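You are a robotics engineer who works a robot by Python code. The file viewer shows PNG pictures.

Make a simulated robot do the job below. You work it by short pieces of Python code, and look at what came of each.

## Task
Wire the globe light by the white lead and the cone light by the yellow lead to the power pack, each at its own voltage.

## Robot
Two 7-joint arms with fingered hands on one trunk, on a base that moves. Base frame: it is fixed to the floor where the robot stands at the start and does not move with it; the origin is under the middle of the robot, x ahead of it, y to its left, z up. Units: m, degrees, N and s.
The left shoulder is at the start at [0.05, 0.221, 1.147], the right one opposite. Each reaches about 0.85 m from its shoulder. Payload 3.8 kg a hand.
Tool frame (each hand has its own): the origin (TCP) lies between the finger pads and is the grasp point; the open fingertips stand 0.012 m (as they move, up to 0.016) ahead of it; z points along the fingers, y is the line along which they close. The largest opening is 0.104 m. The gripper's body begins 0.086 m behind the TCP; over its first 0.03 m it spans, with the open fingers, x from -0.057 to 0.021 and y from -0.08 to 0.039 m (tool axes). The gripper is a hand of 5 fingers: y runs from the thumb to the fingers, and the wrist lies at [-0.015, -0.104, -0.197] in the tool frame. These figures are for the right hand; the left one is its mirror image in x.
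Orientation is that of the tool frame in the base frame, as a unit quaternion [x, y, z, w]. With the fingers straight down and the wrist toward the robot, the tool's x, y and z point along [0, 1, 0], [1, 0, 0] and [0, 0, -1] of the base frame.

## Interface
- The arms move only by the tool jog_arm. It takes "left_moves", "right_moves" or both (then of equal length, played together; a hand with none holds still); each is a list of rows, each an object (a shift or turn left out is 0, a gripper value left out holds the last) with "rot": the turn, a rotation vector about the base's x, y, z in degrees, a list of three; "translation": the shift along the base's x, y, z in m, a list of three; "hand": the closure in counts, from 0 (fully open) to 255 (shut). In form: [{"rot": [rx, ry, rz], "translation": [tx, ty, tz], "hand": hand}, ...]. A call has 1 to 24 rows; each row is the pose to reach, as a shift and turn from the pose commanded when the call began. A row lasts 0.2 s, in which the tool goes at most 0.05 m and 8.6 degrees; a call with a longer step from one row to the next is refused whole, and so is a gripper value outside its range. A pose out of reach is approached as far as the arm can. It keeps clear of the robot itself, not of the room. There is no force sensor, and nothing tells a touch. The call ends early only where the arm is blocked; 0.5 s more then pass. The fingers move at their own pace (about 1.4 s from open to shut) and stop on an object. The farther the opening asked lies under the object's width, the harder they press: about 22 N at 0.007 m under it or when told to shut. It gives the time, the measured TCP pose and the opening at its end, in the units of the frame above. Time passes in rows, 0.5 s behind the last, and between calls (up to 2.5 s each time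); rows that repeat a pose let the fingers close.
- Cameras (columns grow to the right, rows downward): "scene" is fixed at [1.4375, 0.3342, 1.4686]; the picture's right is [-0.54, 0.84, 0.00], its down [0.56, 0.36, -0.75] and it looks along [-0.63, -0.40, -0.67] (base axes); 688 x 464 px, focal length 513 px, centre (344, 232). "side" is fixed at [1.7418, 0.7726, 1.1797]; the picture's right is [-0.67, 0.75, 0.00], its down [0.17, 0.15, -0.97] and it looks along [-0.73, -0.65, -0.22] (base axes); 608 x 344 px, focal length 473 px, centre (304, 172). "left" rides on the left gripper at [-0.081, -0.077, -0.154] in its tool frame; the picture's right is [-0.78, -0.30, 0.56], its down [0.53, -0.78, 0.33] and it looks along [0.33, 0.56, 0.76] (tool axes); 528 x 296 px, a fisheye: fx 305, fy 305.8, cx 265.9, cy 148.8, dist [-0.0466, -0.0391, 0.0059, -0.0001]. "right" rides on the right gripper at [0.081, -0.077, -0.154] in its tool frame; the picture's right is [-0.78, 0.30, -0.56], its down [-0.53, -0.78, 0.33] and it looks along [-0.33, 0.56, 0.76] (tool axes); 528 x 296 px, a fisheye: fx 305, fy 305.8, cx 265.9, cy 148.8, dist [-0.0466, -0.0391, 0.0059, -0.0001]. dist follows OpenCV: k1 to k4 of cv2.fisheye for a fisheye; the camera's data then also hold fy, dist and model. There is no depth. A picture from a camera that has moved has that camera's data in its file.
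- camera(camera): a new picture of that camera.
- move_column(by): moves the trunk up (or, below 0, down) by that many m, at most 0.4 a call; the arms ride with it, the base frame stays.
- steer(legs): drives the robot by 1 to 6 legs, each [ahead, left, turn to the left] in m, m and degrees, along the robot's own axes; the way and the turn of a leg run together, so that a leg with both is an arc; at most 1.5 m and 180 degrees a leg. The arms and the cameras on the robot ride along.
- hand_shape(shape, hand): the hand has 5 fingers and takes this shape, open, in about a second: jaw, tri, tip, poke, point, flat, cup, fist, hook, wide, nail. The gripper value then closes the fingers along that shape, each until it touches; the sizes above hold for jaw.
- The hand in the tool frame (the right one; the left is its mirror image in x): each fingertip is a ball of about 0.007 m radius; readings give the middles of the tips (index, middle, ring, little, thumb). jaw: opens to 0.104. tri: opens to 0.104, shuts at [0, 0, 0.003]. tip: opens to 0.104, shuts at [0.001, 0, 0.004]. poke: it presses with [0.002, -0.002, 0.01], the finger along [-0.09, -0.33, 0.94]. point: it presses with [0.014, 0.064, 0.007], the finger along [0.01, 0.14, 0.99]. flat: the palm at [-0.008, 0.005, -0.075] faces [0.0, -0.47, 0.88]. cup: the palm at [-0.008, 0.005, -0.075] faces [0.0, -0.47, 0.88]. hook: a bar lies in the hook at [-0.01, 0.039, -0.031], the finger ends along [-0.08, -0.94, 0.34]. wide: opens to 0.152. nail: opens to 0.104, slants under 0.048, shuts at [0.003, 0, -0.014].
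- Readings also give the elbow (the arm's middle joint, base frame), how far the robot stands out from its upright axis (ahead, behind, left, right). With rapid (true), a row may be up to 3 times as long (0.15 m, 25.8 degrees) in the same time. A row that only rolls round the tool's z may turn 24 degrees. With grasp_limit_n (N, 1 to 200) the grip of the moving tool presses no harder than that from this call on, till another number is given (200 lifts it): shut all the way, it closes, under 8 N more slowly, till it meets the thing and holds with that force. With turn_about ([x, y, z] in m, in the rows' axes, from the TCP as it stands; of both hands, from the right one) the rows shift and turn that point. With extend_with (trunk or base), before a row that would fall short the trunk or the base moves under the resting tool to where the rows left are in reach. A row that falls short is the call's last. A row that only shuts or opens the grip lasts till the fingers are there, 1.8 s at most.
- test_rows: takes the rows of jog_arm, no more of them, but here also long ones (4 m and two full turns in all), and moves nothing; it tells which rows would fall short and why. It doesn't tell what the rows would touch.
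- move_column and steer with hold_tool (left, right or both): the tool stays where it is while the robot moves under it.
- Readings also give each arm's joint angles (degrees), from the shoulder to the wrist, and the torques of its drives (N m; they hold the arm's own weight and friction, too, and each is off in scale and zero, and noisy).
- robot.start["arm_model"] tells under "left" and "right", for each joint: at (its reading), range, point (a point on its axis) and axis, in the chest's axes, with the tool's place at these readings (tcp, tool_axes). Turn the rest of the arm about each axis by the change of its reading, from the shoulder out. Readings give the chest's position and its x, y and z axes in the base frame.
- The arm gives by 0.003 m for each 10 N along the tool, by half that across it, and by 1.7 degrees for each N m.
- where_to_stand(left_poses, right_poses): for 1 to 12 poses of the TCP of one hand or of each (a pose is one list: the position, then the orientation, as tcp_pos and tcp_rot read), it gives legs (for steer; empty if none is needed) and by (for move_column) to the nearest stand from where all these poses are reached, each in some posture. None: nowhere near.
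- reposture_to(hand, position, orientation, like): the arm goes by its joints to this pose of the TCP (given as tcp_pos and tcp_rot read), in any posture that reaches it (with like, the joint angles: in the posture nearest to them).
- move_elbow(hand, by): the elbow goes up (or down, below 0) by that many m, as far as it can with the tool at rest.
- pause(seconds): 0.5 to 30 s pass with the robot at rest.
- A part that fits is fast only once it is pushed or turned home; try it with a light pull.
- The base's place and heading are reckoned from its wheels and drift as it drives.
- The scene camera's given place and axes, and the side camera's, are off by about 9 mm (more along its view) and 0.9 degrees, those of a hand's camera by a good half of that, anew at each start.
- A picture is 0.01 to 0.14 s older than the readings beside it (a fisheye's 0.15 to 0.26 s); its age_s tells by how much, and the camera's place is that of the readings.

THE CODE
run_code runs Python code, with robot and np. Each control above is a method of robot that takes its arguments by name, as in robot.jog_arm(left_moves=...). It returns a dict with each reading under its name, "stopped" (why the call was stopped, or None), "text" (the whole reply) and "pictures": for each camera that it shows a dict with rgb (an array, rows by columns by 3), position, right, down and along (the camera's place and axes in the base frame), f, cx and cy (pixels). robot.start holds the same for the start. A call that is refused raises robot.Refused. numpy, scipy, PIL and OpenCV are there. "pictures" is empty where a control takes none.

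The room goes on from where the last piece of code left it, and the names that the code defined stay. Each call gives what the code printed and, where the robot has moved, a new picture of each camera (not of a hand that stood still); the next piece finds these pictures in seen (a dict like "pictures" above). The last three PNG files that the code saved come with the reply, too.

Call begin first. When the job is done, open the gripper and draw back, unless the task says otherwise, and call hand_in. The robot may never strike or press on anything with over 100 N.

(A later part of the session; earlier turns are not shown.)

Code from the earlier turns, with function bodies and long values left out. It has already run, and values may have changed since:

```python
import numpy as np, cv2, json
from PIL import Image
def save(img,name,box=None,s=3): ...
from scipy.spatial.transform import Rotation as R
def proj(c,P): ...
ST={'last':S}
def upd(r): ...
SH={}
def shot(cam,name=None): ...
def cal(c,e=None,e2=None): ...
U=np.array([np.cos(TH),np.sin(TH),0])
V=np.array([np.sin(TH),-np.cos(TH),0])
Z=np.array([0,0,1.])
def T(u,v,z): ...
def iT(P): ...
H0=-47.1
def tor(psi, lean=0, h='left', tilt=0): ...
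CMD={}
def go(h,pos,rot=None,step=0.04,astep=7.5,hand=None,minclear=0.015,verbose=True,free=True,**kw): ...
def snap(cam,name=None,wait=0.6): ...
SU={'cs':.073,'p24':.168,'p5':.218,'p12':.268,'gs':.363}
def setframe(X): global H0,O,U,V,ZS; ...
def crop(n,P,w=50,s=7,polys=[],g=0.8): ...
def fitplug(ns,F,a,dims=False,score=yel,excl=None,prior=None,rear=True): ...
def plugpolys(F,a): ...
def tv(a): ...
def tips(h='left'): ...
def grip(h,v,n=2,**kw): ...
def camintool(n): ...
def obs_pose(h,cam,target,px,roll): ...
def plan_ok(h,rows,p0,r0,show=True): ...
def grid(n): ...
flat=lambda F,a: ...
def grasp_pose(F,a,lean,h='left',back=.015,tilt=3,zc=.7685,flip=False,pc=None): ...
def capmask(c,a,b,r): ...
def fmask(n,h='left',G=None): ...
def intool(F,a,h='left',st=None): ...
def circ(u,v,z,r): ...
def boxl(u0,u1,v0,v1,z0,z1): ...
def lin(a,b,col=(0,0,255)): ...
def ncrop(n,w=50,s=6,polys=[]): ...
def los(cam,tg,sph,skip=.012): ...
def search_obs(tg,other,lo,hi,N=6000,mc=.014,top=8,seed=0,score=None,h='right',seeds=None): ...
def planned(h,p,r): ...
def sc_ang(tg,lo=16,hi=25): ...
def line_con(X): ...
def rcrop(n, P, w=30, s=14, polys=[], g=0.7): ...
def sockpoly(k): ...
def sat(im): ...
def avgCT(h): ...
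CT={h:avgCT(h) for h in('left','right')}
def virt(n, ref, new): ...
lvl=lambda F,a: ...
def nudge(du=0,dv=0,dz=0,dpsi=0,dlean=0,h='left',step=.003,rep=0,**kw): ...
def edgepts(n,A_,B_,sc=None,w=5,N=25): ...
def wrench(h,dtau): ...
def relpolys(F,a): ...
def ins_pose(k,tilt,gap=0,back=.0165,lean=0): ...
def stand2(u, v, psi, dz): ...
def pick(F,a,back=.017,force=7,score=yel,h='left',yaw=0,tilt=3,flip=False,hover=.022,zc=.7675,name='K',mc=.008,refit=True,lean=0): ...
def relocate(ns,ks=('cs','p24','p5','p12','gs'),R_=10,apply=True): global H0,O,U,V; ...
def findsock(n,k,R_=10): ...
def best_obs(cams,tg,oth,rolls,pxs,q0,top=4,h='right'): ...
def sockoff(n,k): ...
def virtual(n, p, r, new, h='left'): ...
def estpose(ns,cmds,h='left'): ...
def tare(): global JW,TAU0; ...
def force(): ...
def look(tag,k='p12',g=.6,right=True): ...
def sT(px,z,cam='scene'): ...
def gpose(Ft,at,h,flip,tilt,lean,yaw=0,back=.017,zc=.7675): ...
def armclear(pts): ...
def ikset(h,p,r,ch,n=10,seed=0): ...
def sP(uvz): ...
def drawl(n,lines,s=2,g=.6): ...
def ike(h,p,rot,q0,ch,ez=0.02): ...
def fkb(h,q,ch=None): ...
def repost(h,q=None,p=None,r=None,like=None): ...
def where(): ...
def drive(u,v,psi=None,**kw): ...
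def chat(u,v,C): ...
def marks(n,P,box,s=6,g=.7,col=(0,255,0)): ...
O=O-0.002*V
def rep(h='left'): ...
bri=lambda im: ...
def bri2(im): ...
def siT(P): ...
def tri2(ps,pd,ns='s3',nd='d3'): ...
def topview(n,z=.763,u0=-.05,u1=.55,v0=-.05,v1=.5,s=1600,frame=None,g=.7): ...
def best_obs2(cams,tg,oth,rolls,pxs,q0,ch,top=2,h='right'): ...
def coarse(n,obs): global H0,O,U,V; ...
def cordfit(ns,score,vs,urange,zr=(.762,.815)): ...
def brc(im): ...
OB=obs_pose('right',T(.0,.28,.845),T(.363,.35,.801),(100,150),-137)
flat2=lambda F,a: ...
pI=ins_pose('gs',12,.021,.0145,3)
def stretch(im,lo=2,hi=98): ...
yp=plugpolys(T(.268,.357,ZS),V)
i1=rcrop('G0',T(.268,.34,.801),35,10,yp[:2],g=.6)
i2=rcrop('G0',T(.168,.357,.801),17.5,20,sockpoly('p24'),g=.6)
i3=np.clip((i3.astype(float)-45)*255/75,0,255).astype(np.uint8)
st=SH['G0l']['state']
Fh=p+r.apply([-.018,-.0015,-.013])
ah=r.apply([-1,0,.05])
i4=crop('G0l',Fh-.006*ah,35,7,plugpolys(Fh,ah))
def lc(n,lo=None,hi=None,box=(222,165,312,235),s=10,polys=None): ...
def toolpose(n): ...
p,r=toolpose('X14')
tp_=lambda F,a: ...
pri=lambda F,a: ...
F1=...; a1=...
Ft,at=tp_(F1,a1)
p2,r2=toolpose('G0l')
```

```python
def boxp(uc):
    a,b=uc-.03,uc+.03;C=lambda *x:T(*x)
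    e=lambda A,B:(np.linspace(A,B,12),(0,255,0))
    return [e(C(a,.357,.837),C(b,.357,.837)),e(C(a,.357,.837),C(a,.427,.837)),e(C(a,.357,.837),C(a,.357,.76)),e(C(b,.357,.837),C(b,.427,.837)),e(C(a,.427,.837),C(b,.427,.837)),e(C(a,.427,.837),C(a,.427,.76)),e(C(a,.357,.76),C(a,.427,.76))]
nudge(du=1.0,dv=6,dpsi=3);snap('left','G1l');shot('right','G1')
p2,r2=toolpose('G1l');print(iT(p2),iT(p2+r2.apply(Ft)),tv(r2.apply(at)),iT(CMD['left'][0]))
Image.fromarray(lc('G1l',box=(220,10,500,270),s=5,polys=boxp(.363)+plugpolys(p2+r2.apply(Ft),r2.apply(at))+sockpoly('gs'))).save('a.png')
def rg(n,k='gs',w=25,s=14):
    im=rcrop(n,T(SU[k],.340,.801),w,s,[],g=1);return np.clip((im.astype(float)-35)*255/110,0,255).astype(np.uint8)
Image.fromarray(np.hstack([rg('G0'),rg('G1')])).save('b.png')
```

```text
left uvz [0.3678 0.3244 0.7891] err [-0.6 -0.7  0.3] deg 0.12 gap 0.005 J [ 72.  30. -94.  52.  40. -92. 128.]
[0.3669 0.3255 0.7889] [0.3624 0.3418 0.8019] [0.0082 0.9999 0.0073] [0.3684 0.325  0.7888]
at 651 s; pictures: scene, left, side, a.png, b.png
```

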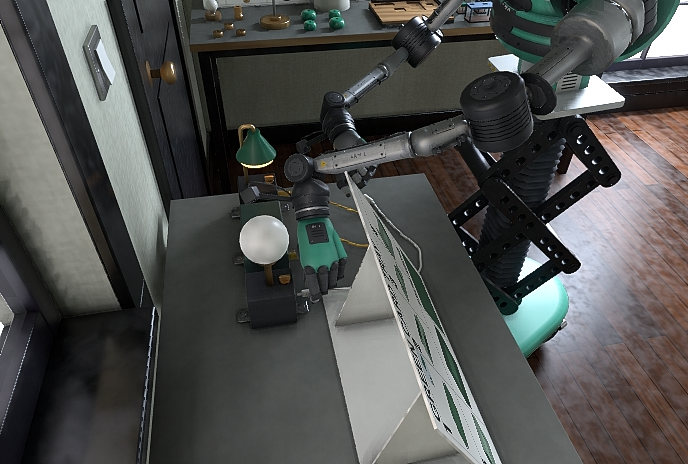

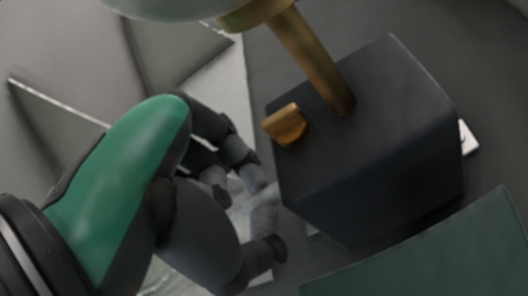

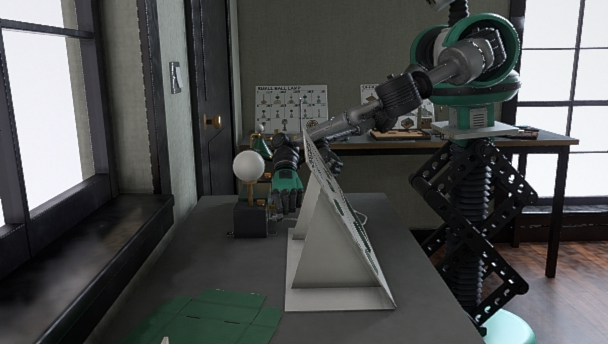

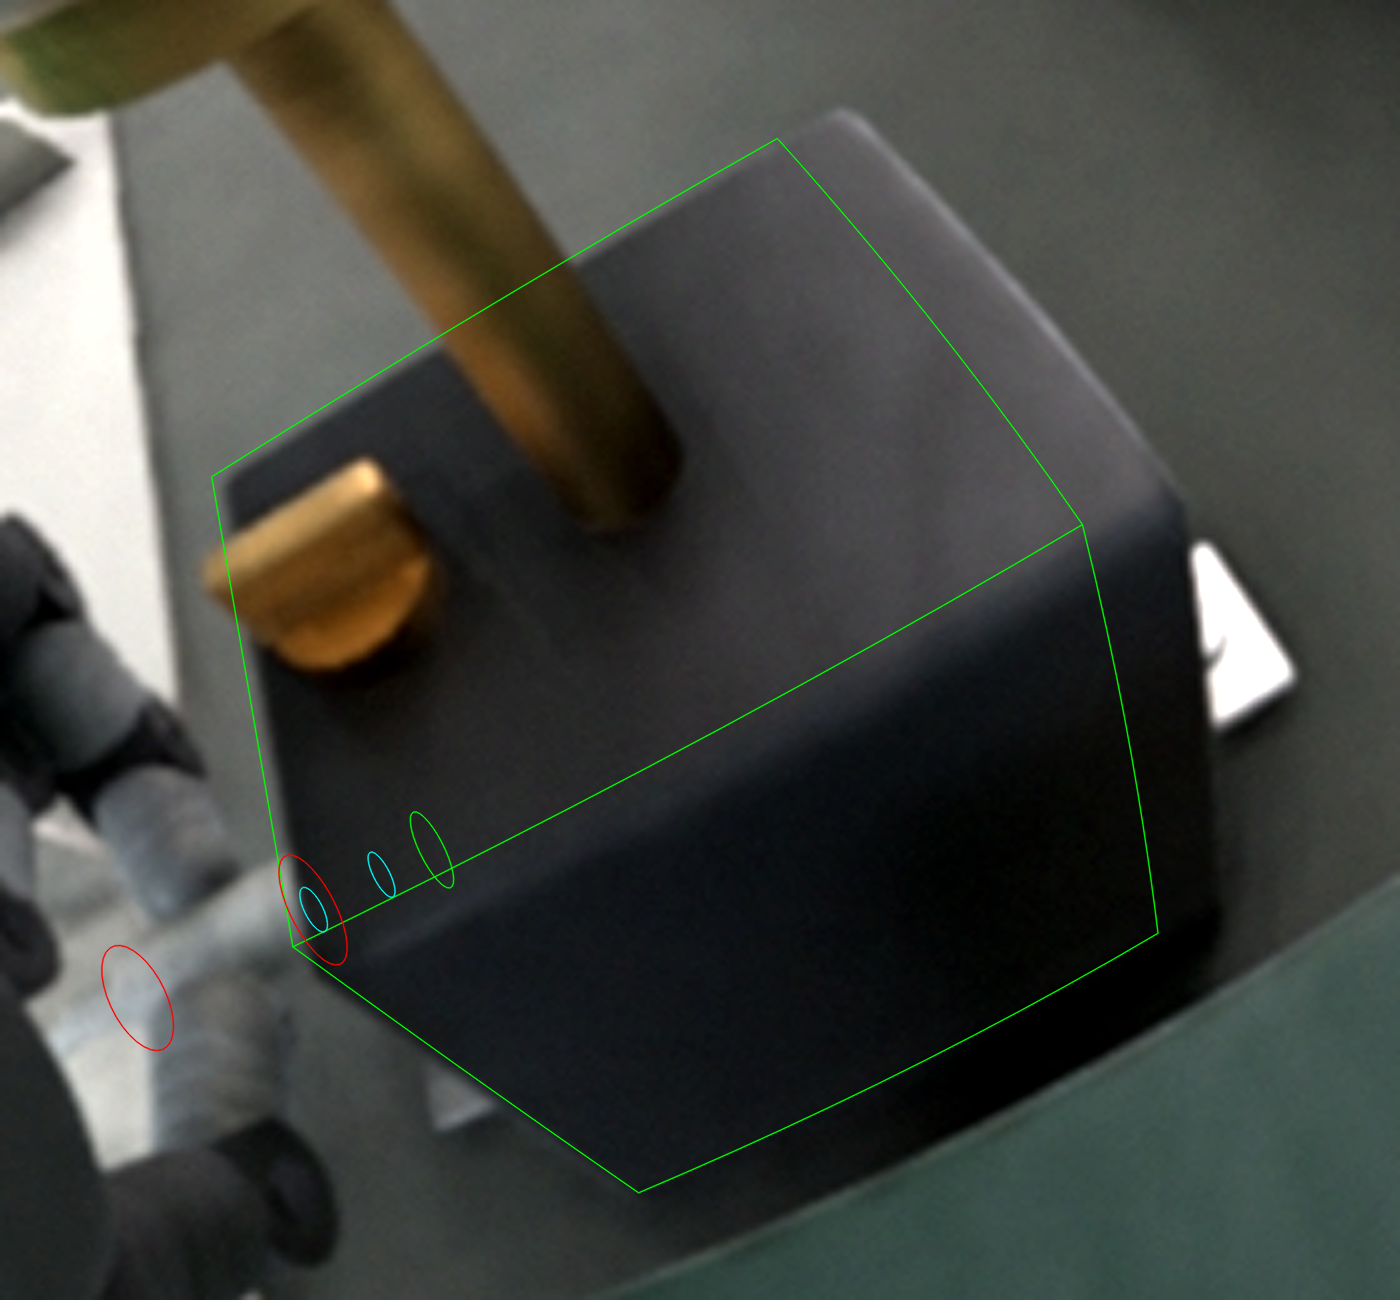

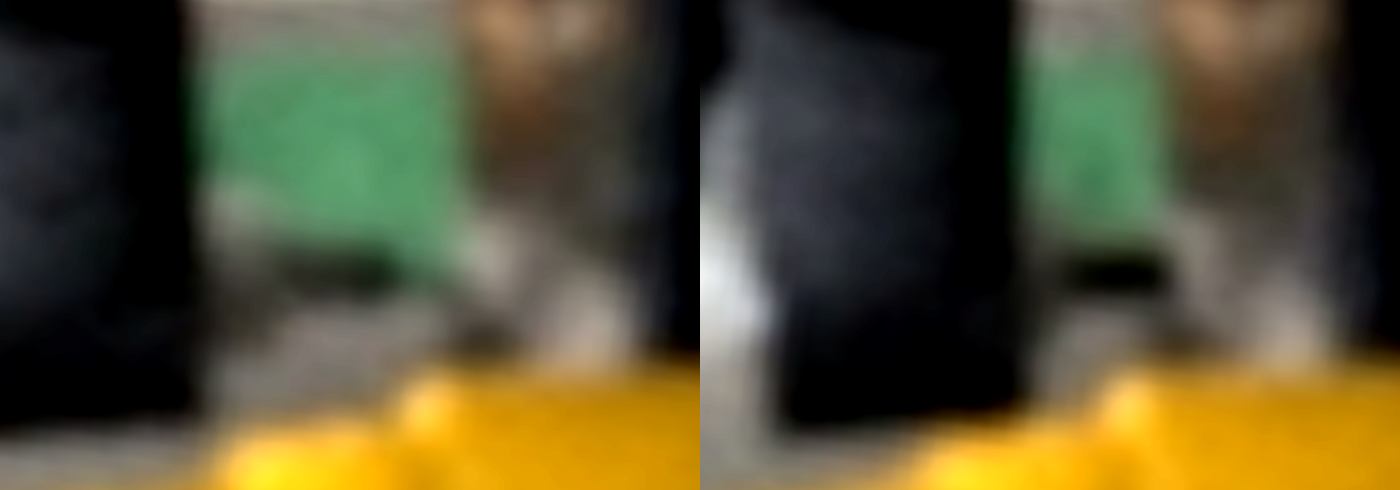

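```python
def ortho(n,z,uc,vc,wu=.05,wv=.06,s=7000,g=.6):
    uu,vv=np.meshgrid(np.arange(uc+wu,uc-wu,-1/s),np.arange(vc+wv,vc-wv,-1/s));c=cal(SH[n])
    P=O+uu[...,None]*U+vv[...,None]*V+z*Z;px=np.array(proj(c,P.reshape(-1,3))).reshape(*uu.shape,2).astype(np.float32)
    im=stretch(cv2.remap((255*(SH[n]['rgb']/255.)**g).astype(np.uint8),px[...,0],px[...,1],cv2.INTER_CUBIC),1,97).copy()
    for du in(-.03,0,.03):cv2.line(im,(int((wu-du)*s),0),(int((wu-du)*s),im.shape[0]),(0,255,0),1)
    cv2.line(im,(0,int((vc+wv-.357)*s)),(im.shape[1],int((vc+wv-.357)*s)),(0,255,0),1)
    return im
sv=(O.copy(),U.copy(),V.copy(),H0)
O,U,V=np.array([0.4587,-0.0301,0.]),np.array([0.7303,0.6831,0.]),np.array([0.6831,-0.7303,0.])
pr_=lambda F,a:np.array([(F[2]-ZS)*50000,(iT(F)[1]-.357)*20000,a[2]*3000,tv(a)[0]*3000])
for n in('n10l',):
    F_,a_,_=fitplug([n],T(.073,.357,ZS),V,score=sat,prior=pr_);print(n,iT(F_),tv(a_))
ia=[ortho(n,.837,.073,.39,s=5000) for n in('n8l','n10l')]
O,U,V,H0=sv
ib=[ortho(n,.837,.363,.39,s=5000) for n in('G0l','G1l')]
Image.fromarray(np.vstack([np.hstack([x[:595,:495] for x in ia]),np.hstack([x[:595,:495] for x in ib])])).save('a.png')
```

```text
n10l [0.0723 0.357  0.8012] [-0.  1. -0.]
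at 651 s; pictures: a.png
```

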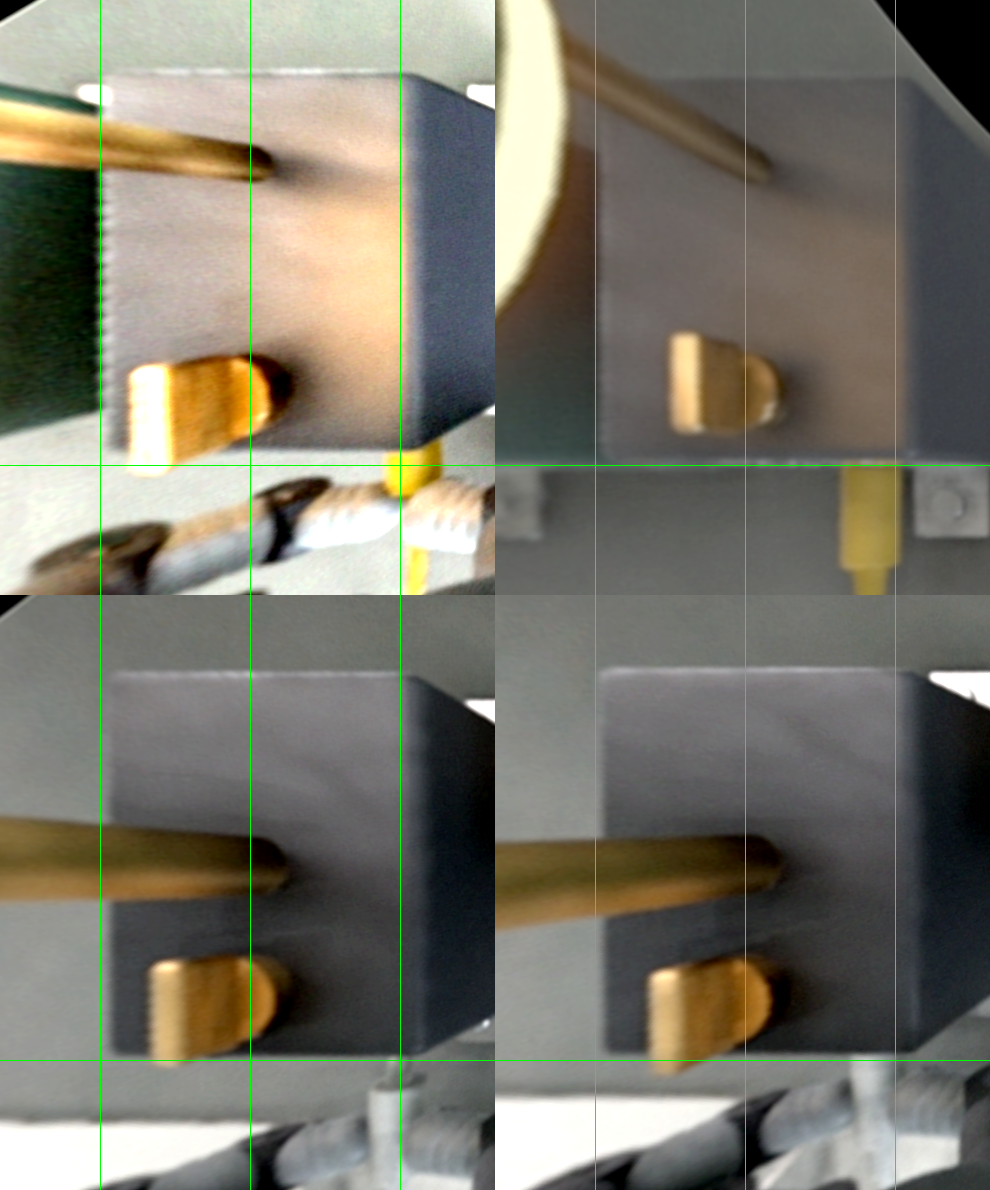

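```python
def lookw(tag,k='gs'):
    snap('left',tag+'l');L=ST['last'];shot('right',tag);shot('side',tag+'d');shot('scene',tag+'s')
    print(tag,'cmd',iT(CMD['left'][0]),'meas',iT(L['left_tcp_pos']),'gap',L['left_finger_gap'],'F',force(),np.round(tips('left')[0].ravel()*1000,1))
    a_=cv2.resize(rg(tag,k),(450,315));b_=lc(tag+'l',s=5)
    c_=stretch(cv2.resize(SH[tag+'s']['rgb'][277:307,285:330],None,fx=10,fy=10,interpolation=cv2.INTER_CUBIC))
    return np.vstack([a_,b_,c_])
nudge(du=-.4,dv=3.5);snap('left','G2l');tare()
ims=[]
for i in range(4):
    nudge(dv=2.5 if i==0 else 2,verbose=False);ims.append(lookw('G%d'%(3+i)))
    if force()[1]>5:break
Image.fromarray(np.hstack(ims)).save('b.png')
```

```text
left uvz [0.3685 0.3286 0.7893] err [0.5 0.1 0.5] deg 0.12 gap 0.005 J [ 72.  30. -94.  50.  40. -91. 128.]
G3 cmd [0.368  0.331  0.7888] meas [0.3682 0.33   0.7882] gap 0.005 F [-0.5  1.4  0.2] [ -3.7   9.2 -12.4  -2.5 -13.1 -15.5]
G4 cmd [0.368  0.333  0.7888] meas [0.3678 0.333  0.7883] gap 0.005 F [-0.2  3.5 -0.8] [ -3.7   9.2 -12.4  -2.5 -13.1 -15.5]
G5 cmd [0.368  0.335  0.7888] meas [0.3684 0.3324 0.788 ] gap 0.0047 F [-0.3  5.  -0.3] [ -3.7   9.2 -12.4  -2.5 -13.1 -15.5]
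G6 cmd [0.368  0.337  0.7888] meas [0.3689 0.335  0.7889] gap 0.0047 F [-0.2  6.1 -0.1] [ -3.7   9.2 -12.4  -2.5 -13.1 -15.5]
at 665 s; pictures: scene, left, side, b.png
```

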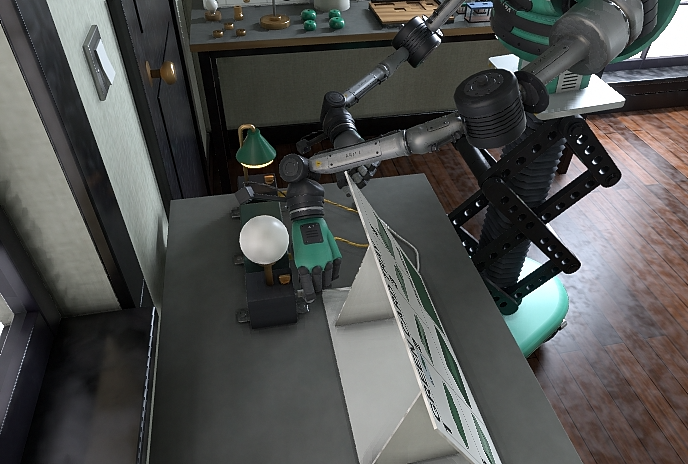

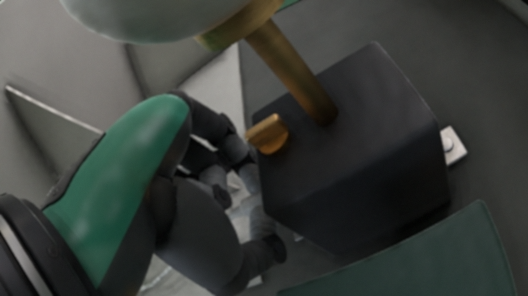

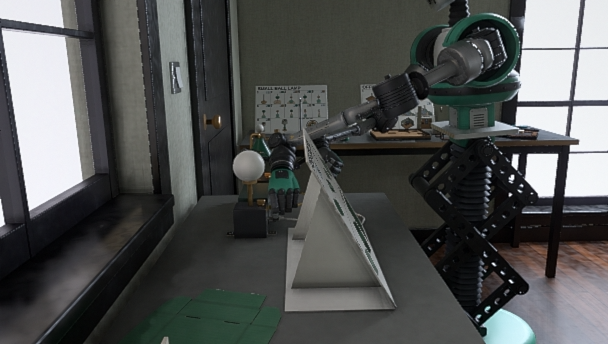

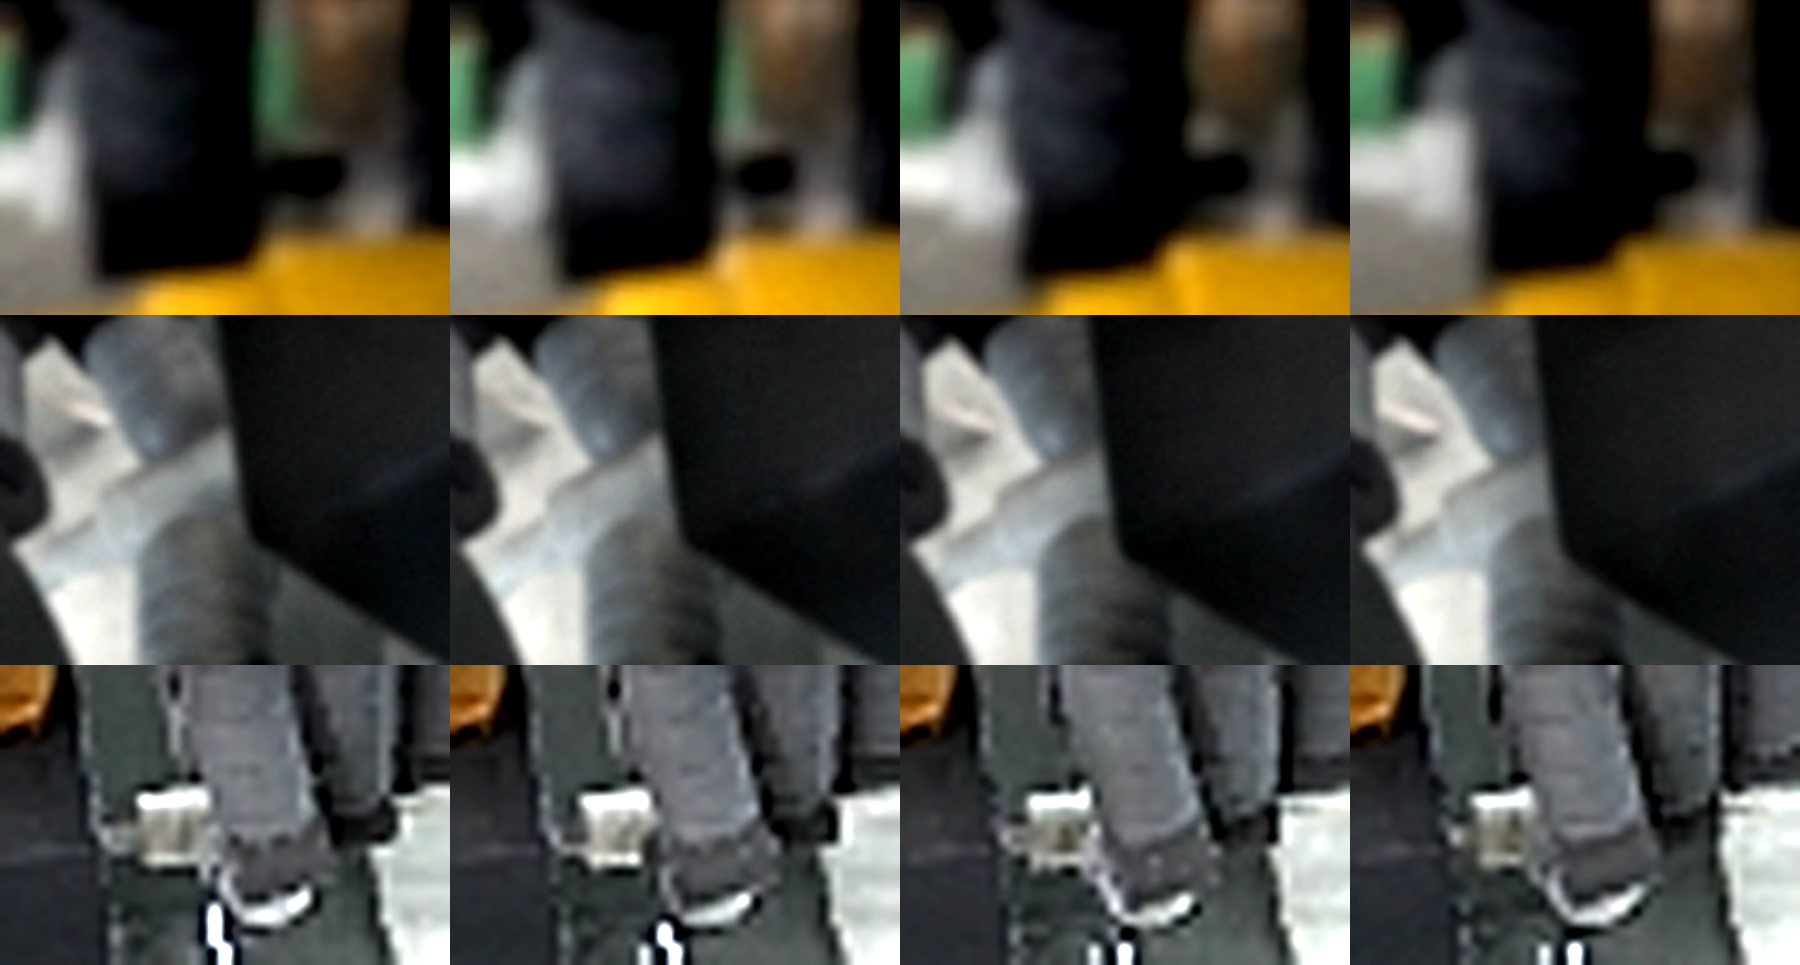

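```python
ims=[]
for i in range(2):
    nudge(dv=1.5,verbose=False);ims.append(lookw('G%d'%(7+i)))
    if force()[1]>7.6:break
Image.fromarray(np.hstack(ims)).save('b.png')
```

```text
G7 cmd [0.368  0.3385 0.7888] meas [0.369  0.3363 0.7899] gap 0.0047 F [0.1 5.9 0. ] [ -3.7   9.2 -12.4  -2.5 -13.1 -15.5]
G8 cmd [0.368  0.34   0.7888] meas [0.3677 0.3378 0.7899] gap 0.0046 F [ 0.1  5.9 -0.5] [ -2.8   9.4 -13.   -2.5 -13.1 -15.5]
at 671 s; pictures: scene, side, b.png
```

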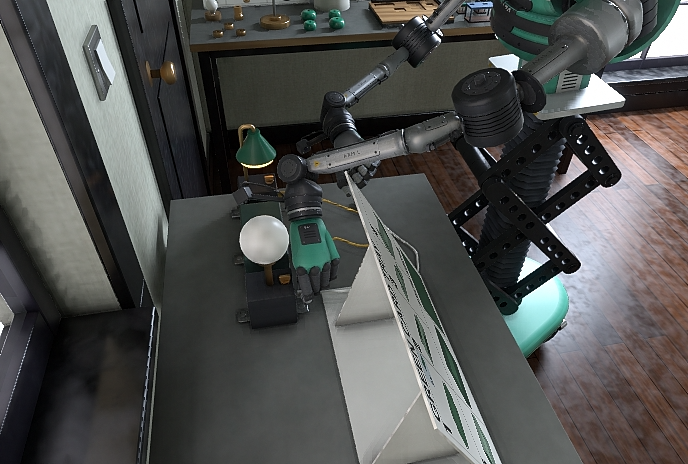

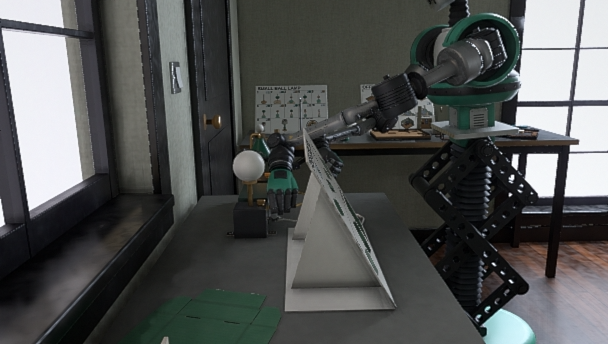

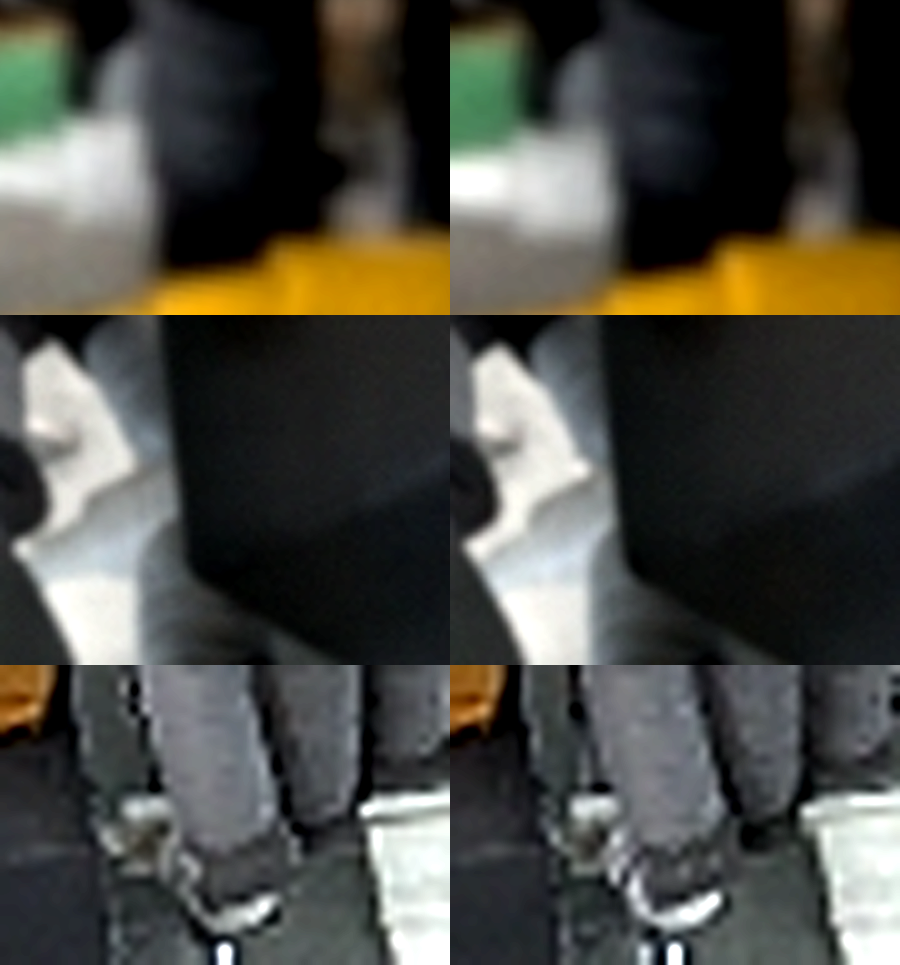

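```python
nudge(dv=-1.5,dz=.5,verbose=False)
r=upd(robot.jog_arm(left_moves=[{'hand':255}]*2,grasp_limit_n=9.5));ims=[lookw('G9')]
nudge(dv=2.5,verbose=False);ims.append(lookw('G10'))
nudge(dv=-4,verbose=False);ims.append(lookw('G11'))
Image.fromarray(np.hstack(ims)).save('b.png')
```

```text
G9 cmd [0.368  0.3385 0.7893] meas [0.3675 0.3374 0.7901] gap 0.0042 F [ 0.6  3.8 -0.8] [ -3.7   7.4 -13.   -2.8 -13.4 -15. ]
G10 cmd [0.368  0.341  0.7893] meas [0.368  0.3393 0.7891] gap 0.0041 F [ 0.5  7.1 -0.4] [ -3.7   7.4 -13.   -2.7 -13.  -14.6]
G11 cmd [0.368  0.337  0.7893] meas [0.3682 0.3367 0.7895] gap 0.0041 F [-0.1  0.4  0.1] [ -3.7   7.4 -13.   -2.8 -13.1 -15.3]
at 678 s; pictures: scene, side, b.png
```

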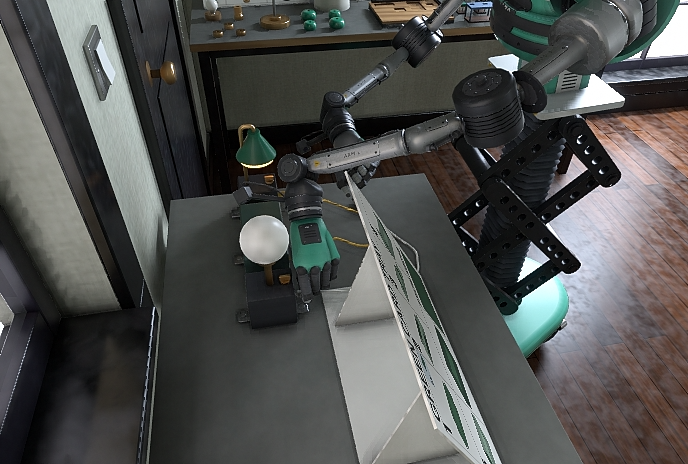

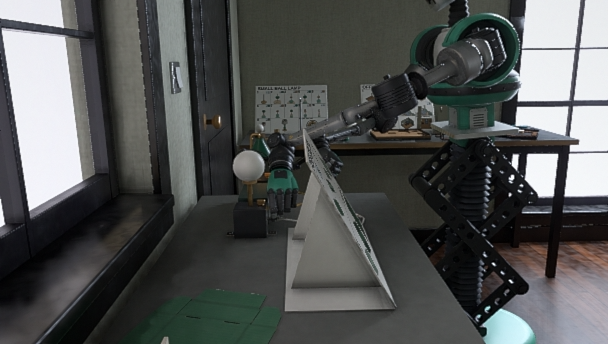

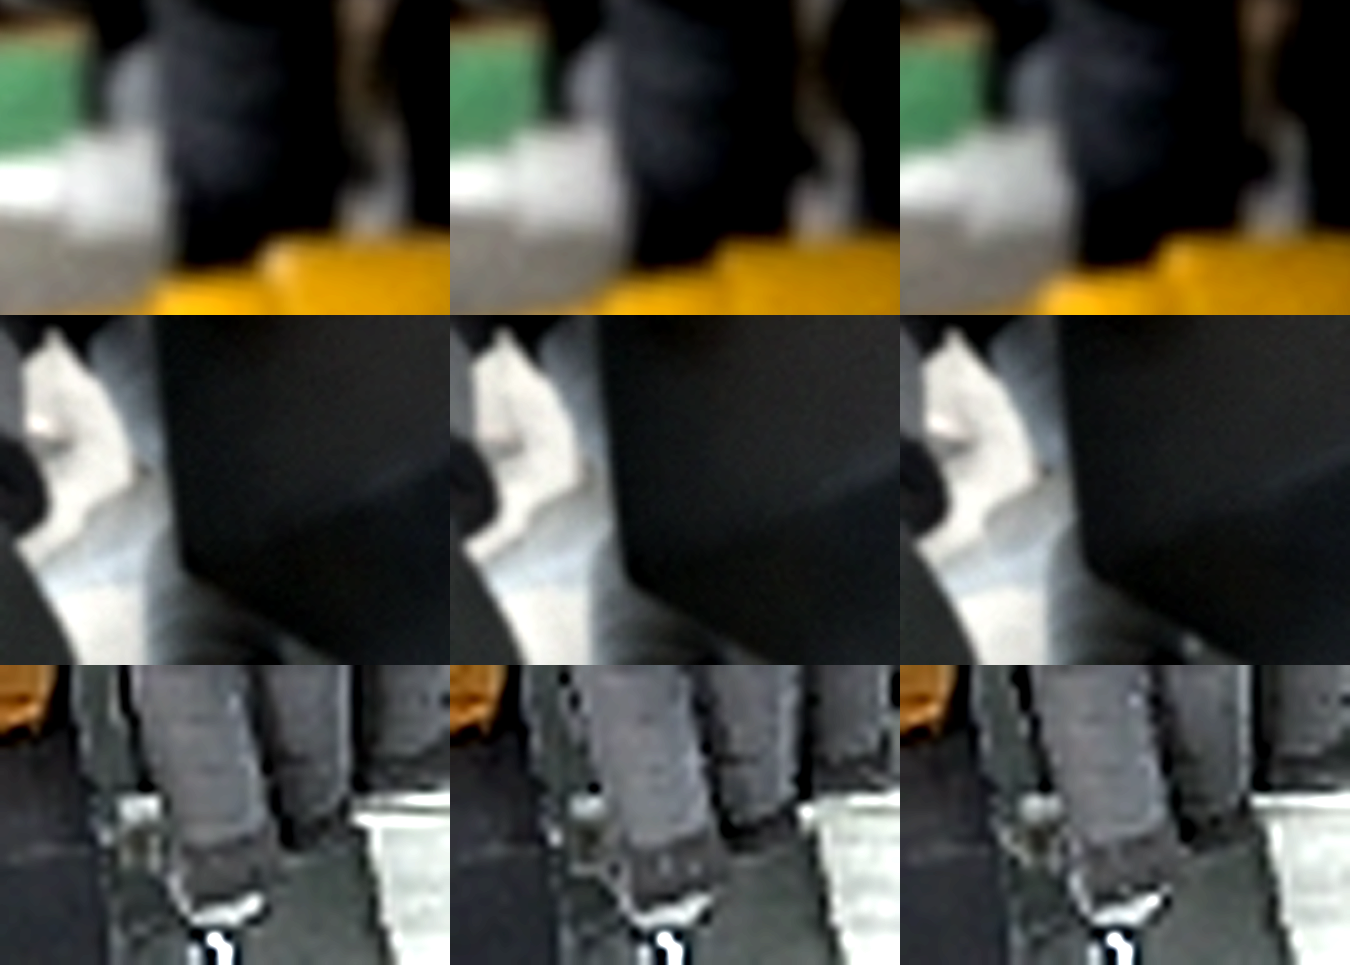

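```python
grip('left',212);ims=[lookw('G12')]
nudge(dv=-9,verbose=False);ims.append(lookw('G13'))
nudge(dv=-9.5,verbose=False);ims.append(lookw('G14'))
Image.fromarray(np.hstack(ims)).save('b.png');rep()
```

```text
gap 0.0181 [[-0.0035  0.0156 -0.0138]
 [-0.0034 -0.0166 -0.0146]] [[0.381  0.3384 0.8062]
 [0.3495 0.3409 0.8002]]
G12 cmd [0.368  0.337  0.7893] meas [0.3685 0.3367 0.7893] gap 0.0173 F [-0.3  0.2 -0.2] [ -3.5  15.6 -13.8  -3.4 -16.6 -14.6]
G13 cmd [0.368  0.328  0.7893] meas [0.3678 0.3269 0.7888] gap 0.0173 F [-0.5 -0.2  0.2] [ -3.5  15.6 -13.8  -3.4 -16.6 -14.6]
G14 cmd [0.368  0.3185 0.7893] meas [0.3681 0.319  0.7877] gap 0.0173 F [-0.2 -0.2 -0.2] [ -3.5  15.6 -13.8  -3.4 -16.6 -14.6]
TCP [0.3681 0.319  0.7877] elbow [0.3261 0.0238 1.0998] J [ 73.  32. -96.  54.  42. -92. 130.] [(0.006, 'curl', 'board'), (0.023, 'palm', 'board'), (0.023, 'palm', 'gsw'), (0.023, 'thumb', 'gbase')]
at 685 s; pictures: scene, left, side, b.png
```

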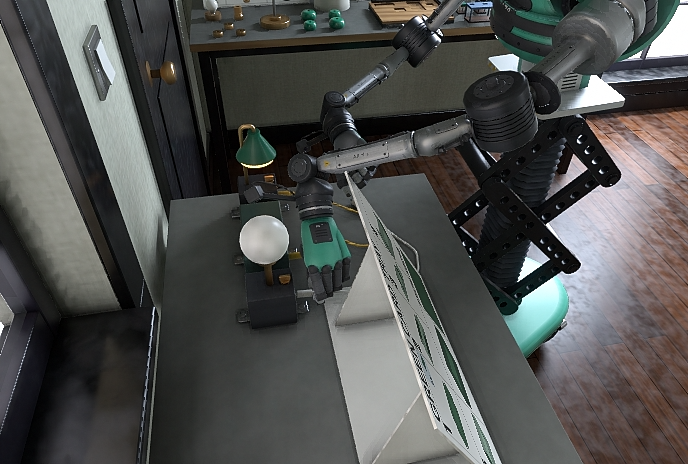

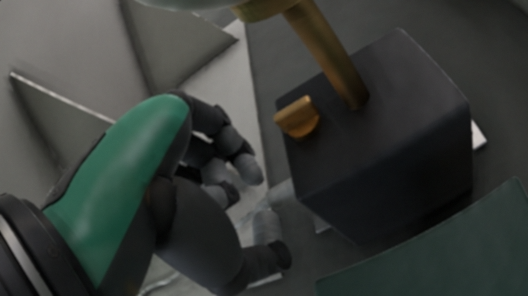

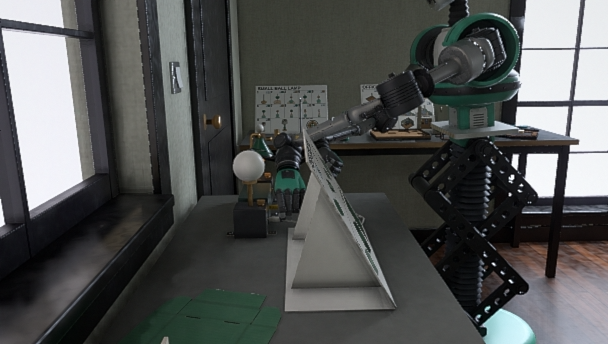

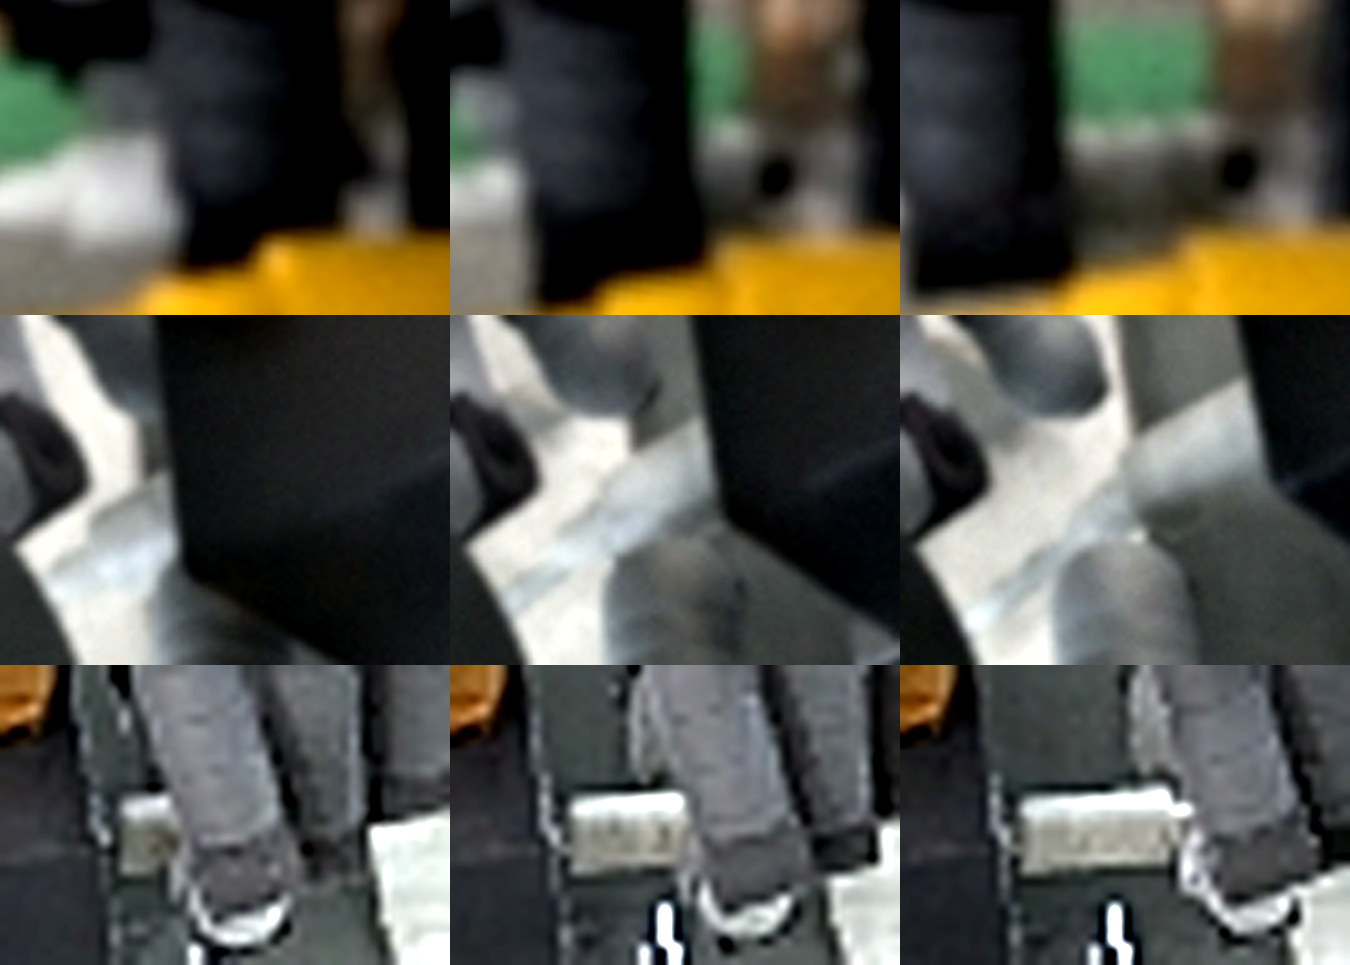

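```python
nudge(dz=-3.8,du=-.8,verbose=False)
r=upd(robot.jog_arm(left_moves=[{'hand':255}]*2,grasp_limit_n=7));ims=[lookw('G15')]
nudge(dz=1.8,dv=1.5,verbose=False);ims.append(lookw('G16'))
nudge(dv=2,verbose=False);ims.append(lookw('G17'))
Image.fromarray(np.hstack(ims)).save('b.png')
```

```text
G15 cmd [0.3672 0.3185 0.7855] meas [0.3672 0.319  0.7857] gap 0.0036 F [-0.2  1.  -0.1] [ -3.8   6.7 -14.1  -2.3 -12.1 -15.7]
G16 cmd [0.3672 0.32   0.7873] meas [0.3667 0.319  0.7868] gap 0.0027 F [-0.2  2.7  0.7] [ -3.8   6.7 -14.1  -2.2 -11.5 -14.2]
G17 cmd [0.3672 0.322  0.7873] meas [0.3694 0.3205 0.7878] gap 0.003 F [-0.6  5.9  0.7] [ -3.8   6.7 -14.1  -0.5 -11.  -14.4]
at 690 s; pictures: scene, left, side, b.png
```

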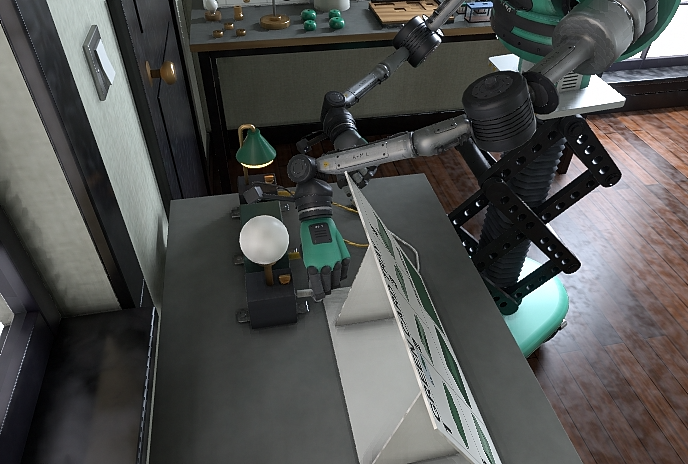

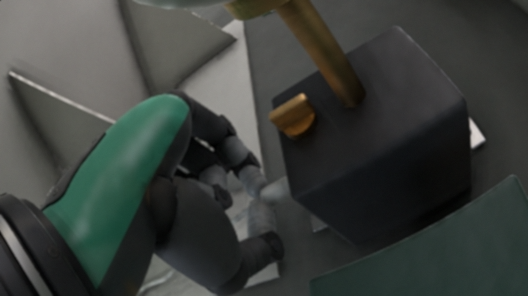

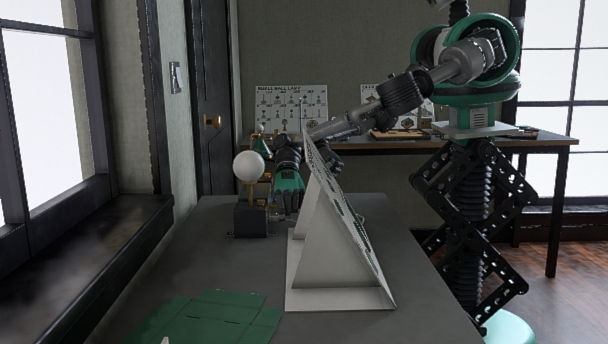

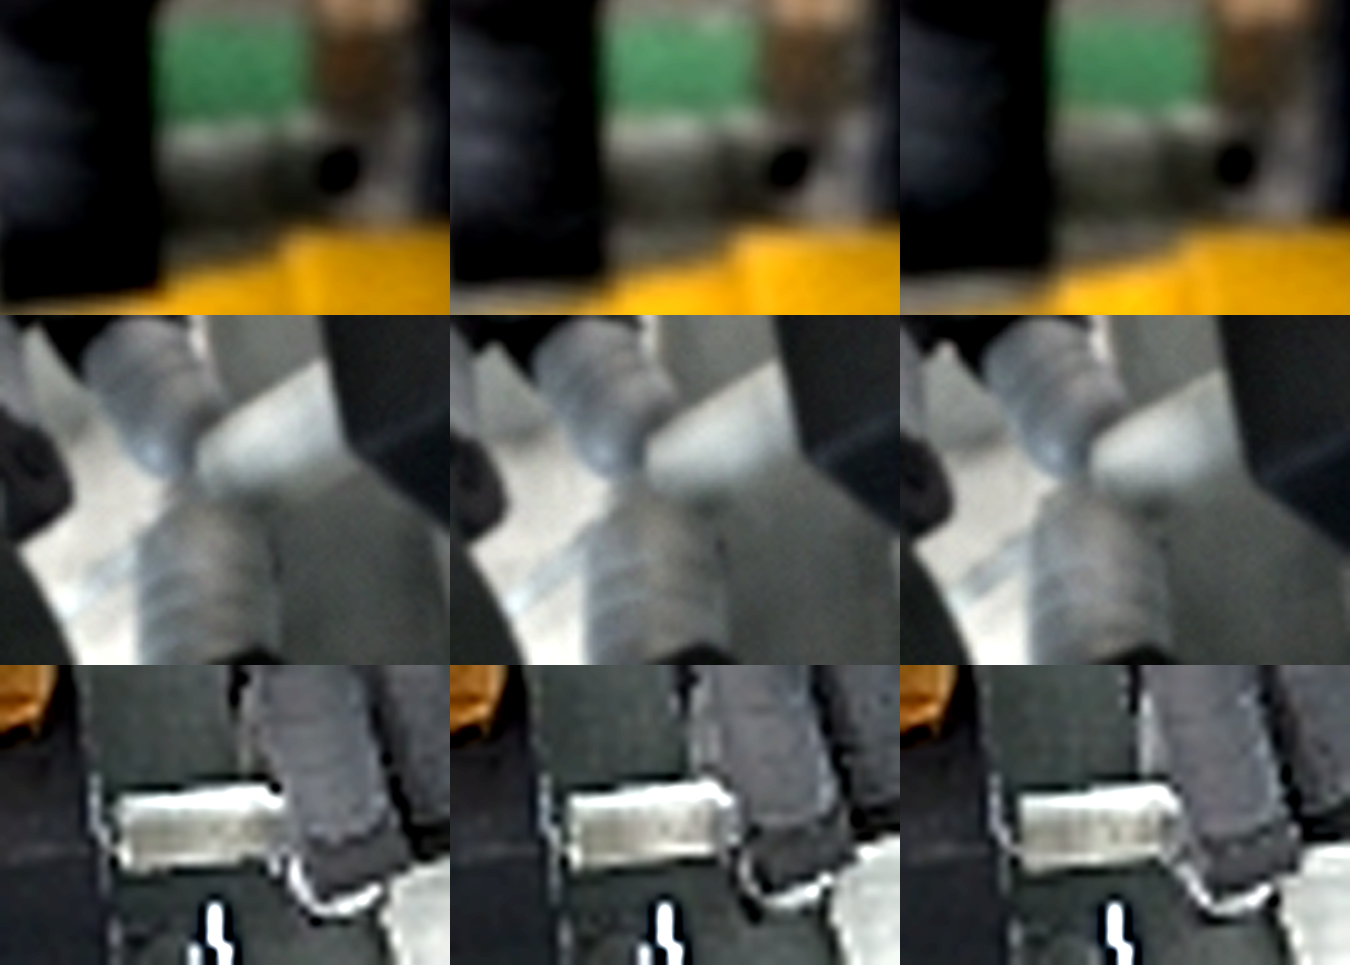

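```python
def splug(n):
    im=cv2.resize(SH[n]['rgb'][245:307,282:327],None,fx=10,fy=10,interpolation=cv2.INTER_CUBIC);im=stretch(im).copy();c=cal(SH[n])
    for u in(.268,.362):
        for du in(-.0095,.0095):
            a,b=[(proj(c,sP((u+du,v,ZS)))-[282,245]+.5)*10 for v in(.357,.325)];cv2.line(im,tuple(np.round(a).astype(int)),tuple(np.round(b).astype(int)),(0,255,0),1,cv2.LINE_AA)
    return im
ims=[];i2=[splug('G17s')]
for i in range(3):
    nudge(dv=1.6,du=-.6,verbose=False);ims.append(lookw('G%d'%(18+i)));i2.append(splug('G%ds'%(18+i)))
    if force()[1]>12.5:break
Image.fromarray(np.hstack(ims)).save('b.png');Image.fromarray(np.hstack(i2)).save('a.png')
```

```text
G18 cmd [0.3666 0.3236 0.7873] meas [0.3676 0.3201 0.7858] gap 0.003 F [-0.6  8.6  0.5] [ -3.8   6.7 -14.1  -0.5 -11.  -14.4]
G19 cmd [0.366  0.3252 0.7873] meas [0.3682 0.3207 0.7862] gap 0.003 F [-0.3 10.7  0.3] [ -3.8   6.7 -14.1  -0.5 -11.  -14.4]
G20 cmd [0.3654 0.3268 0.7873] meas [0.3662 0.3248 0.7863] gap 0.003 F [-1.   7.6  0.8] [ -3.8   6.7 -14.1  -2.2  -9.8 -14.5]
at 694 s; pictures: scene, left, side, b.png, a.png
```

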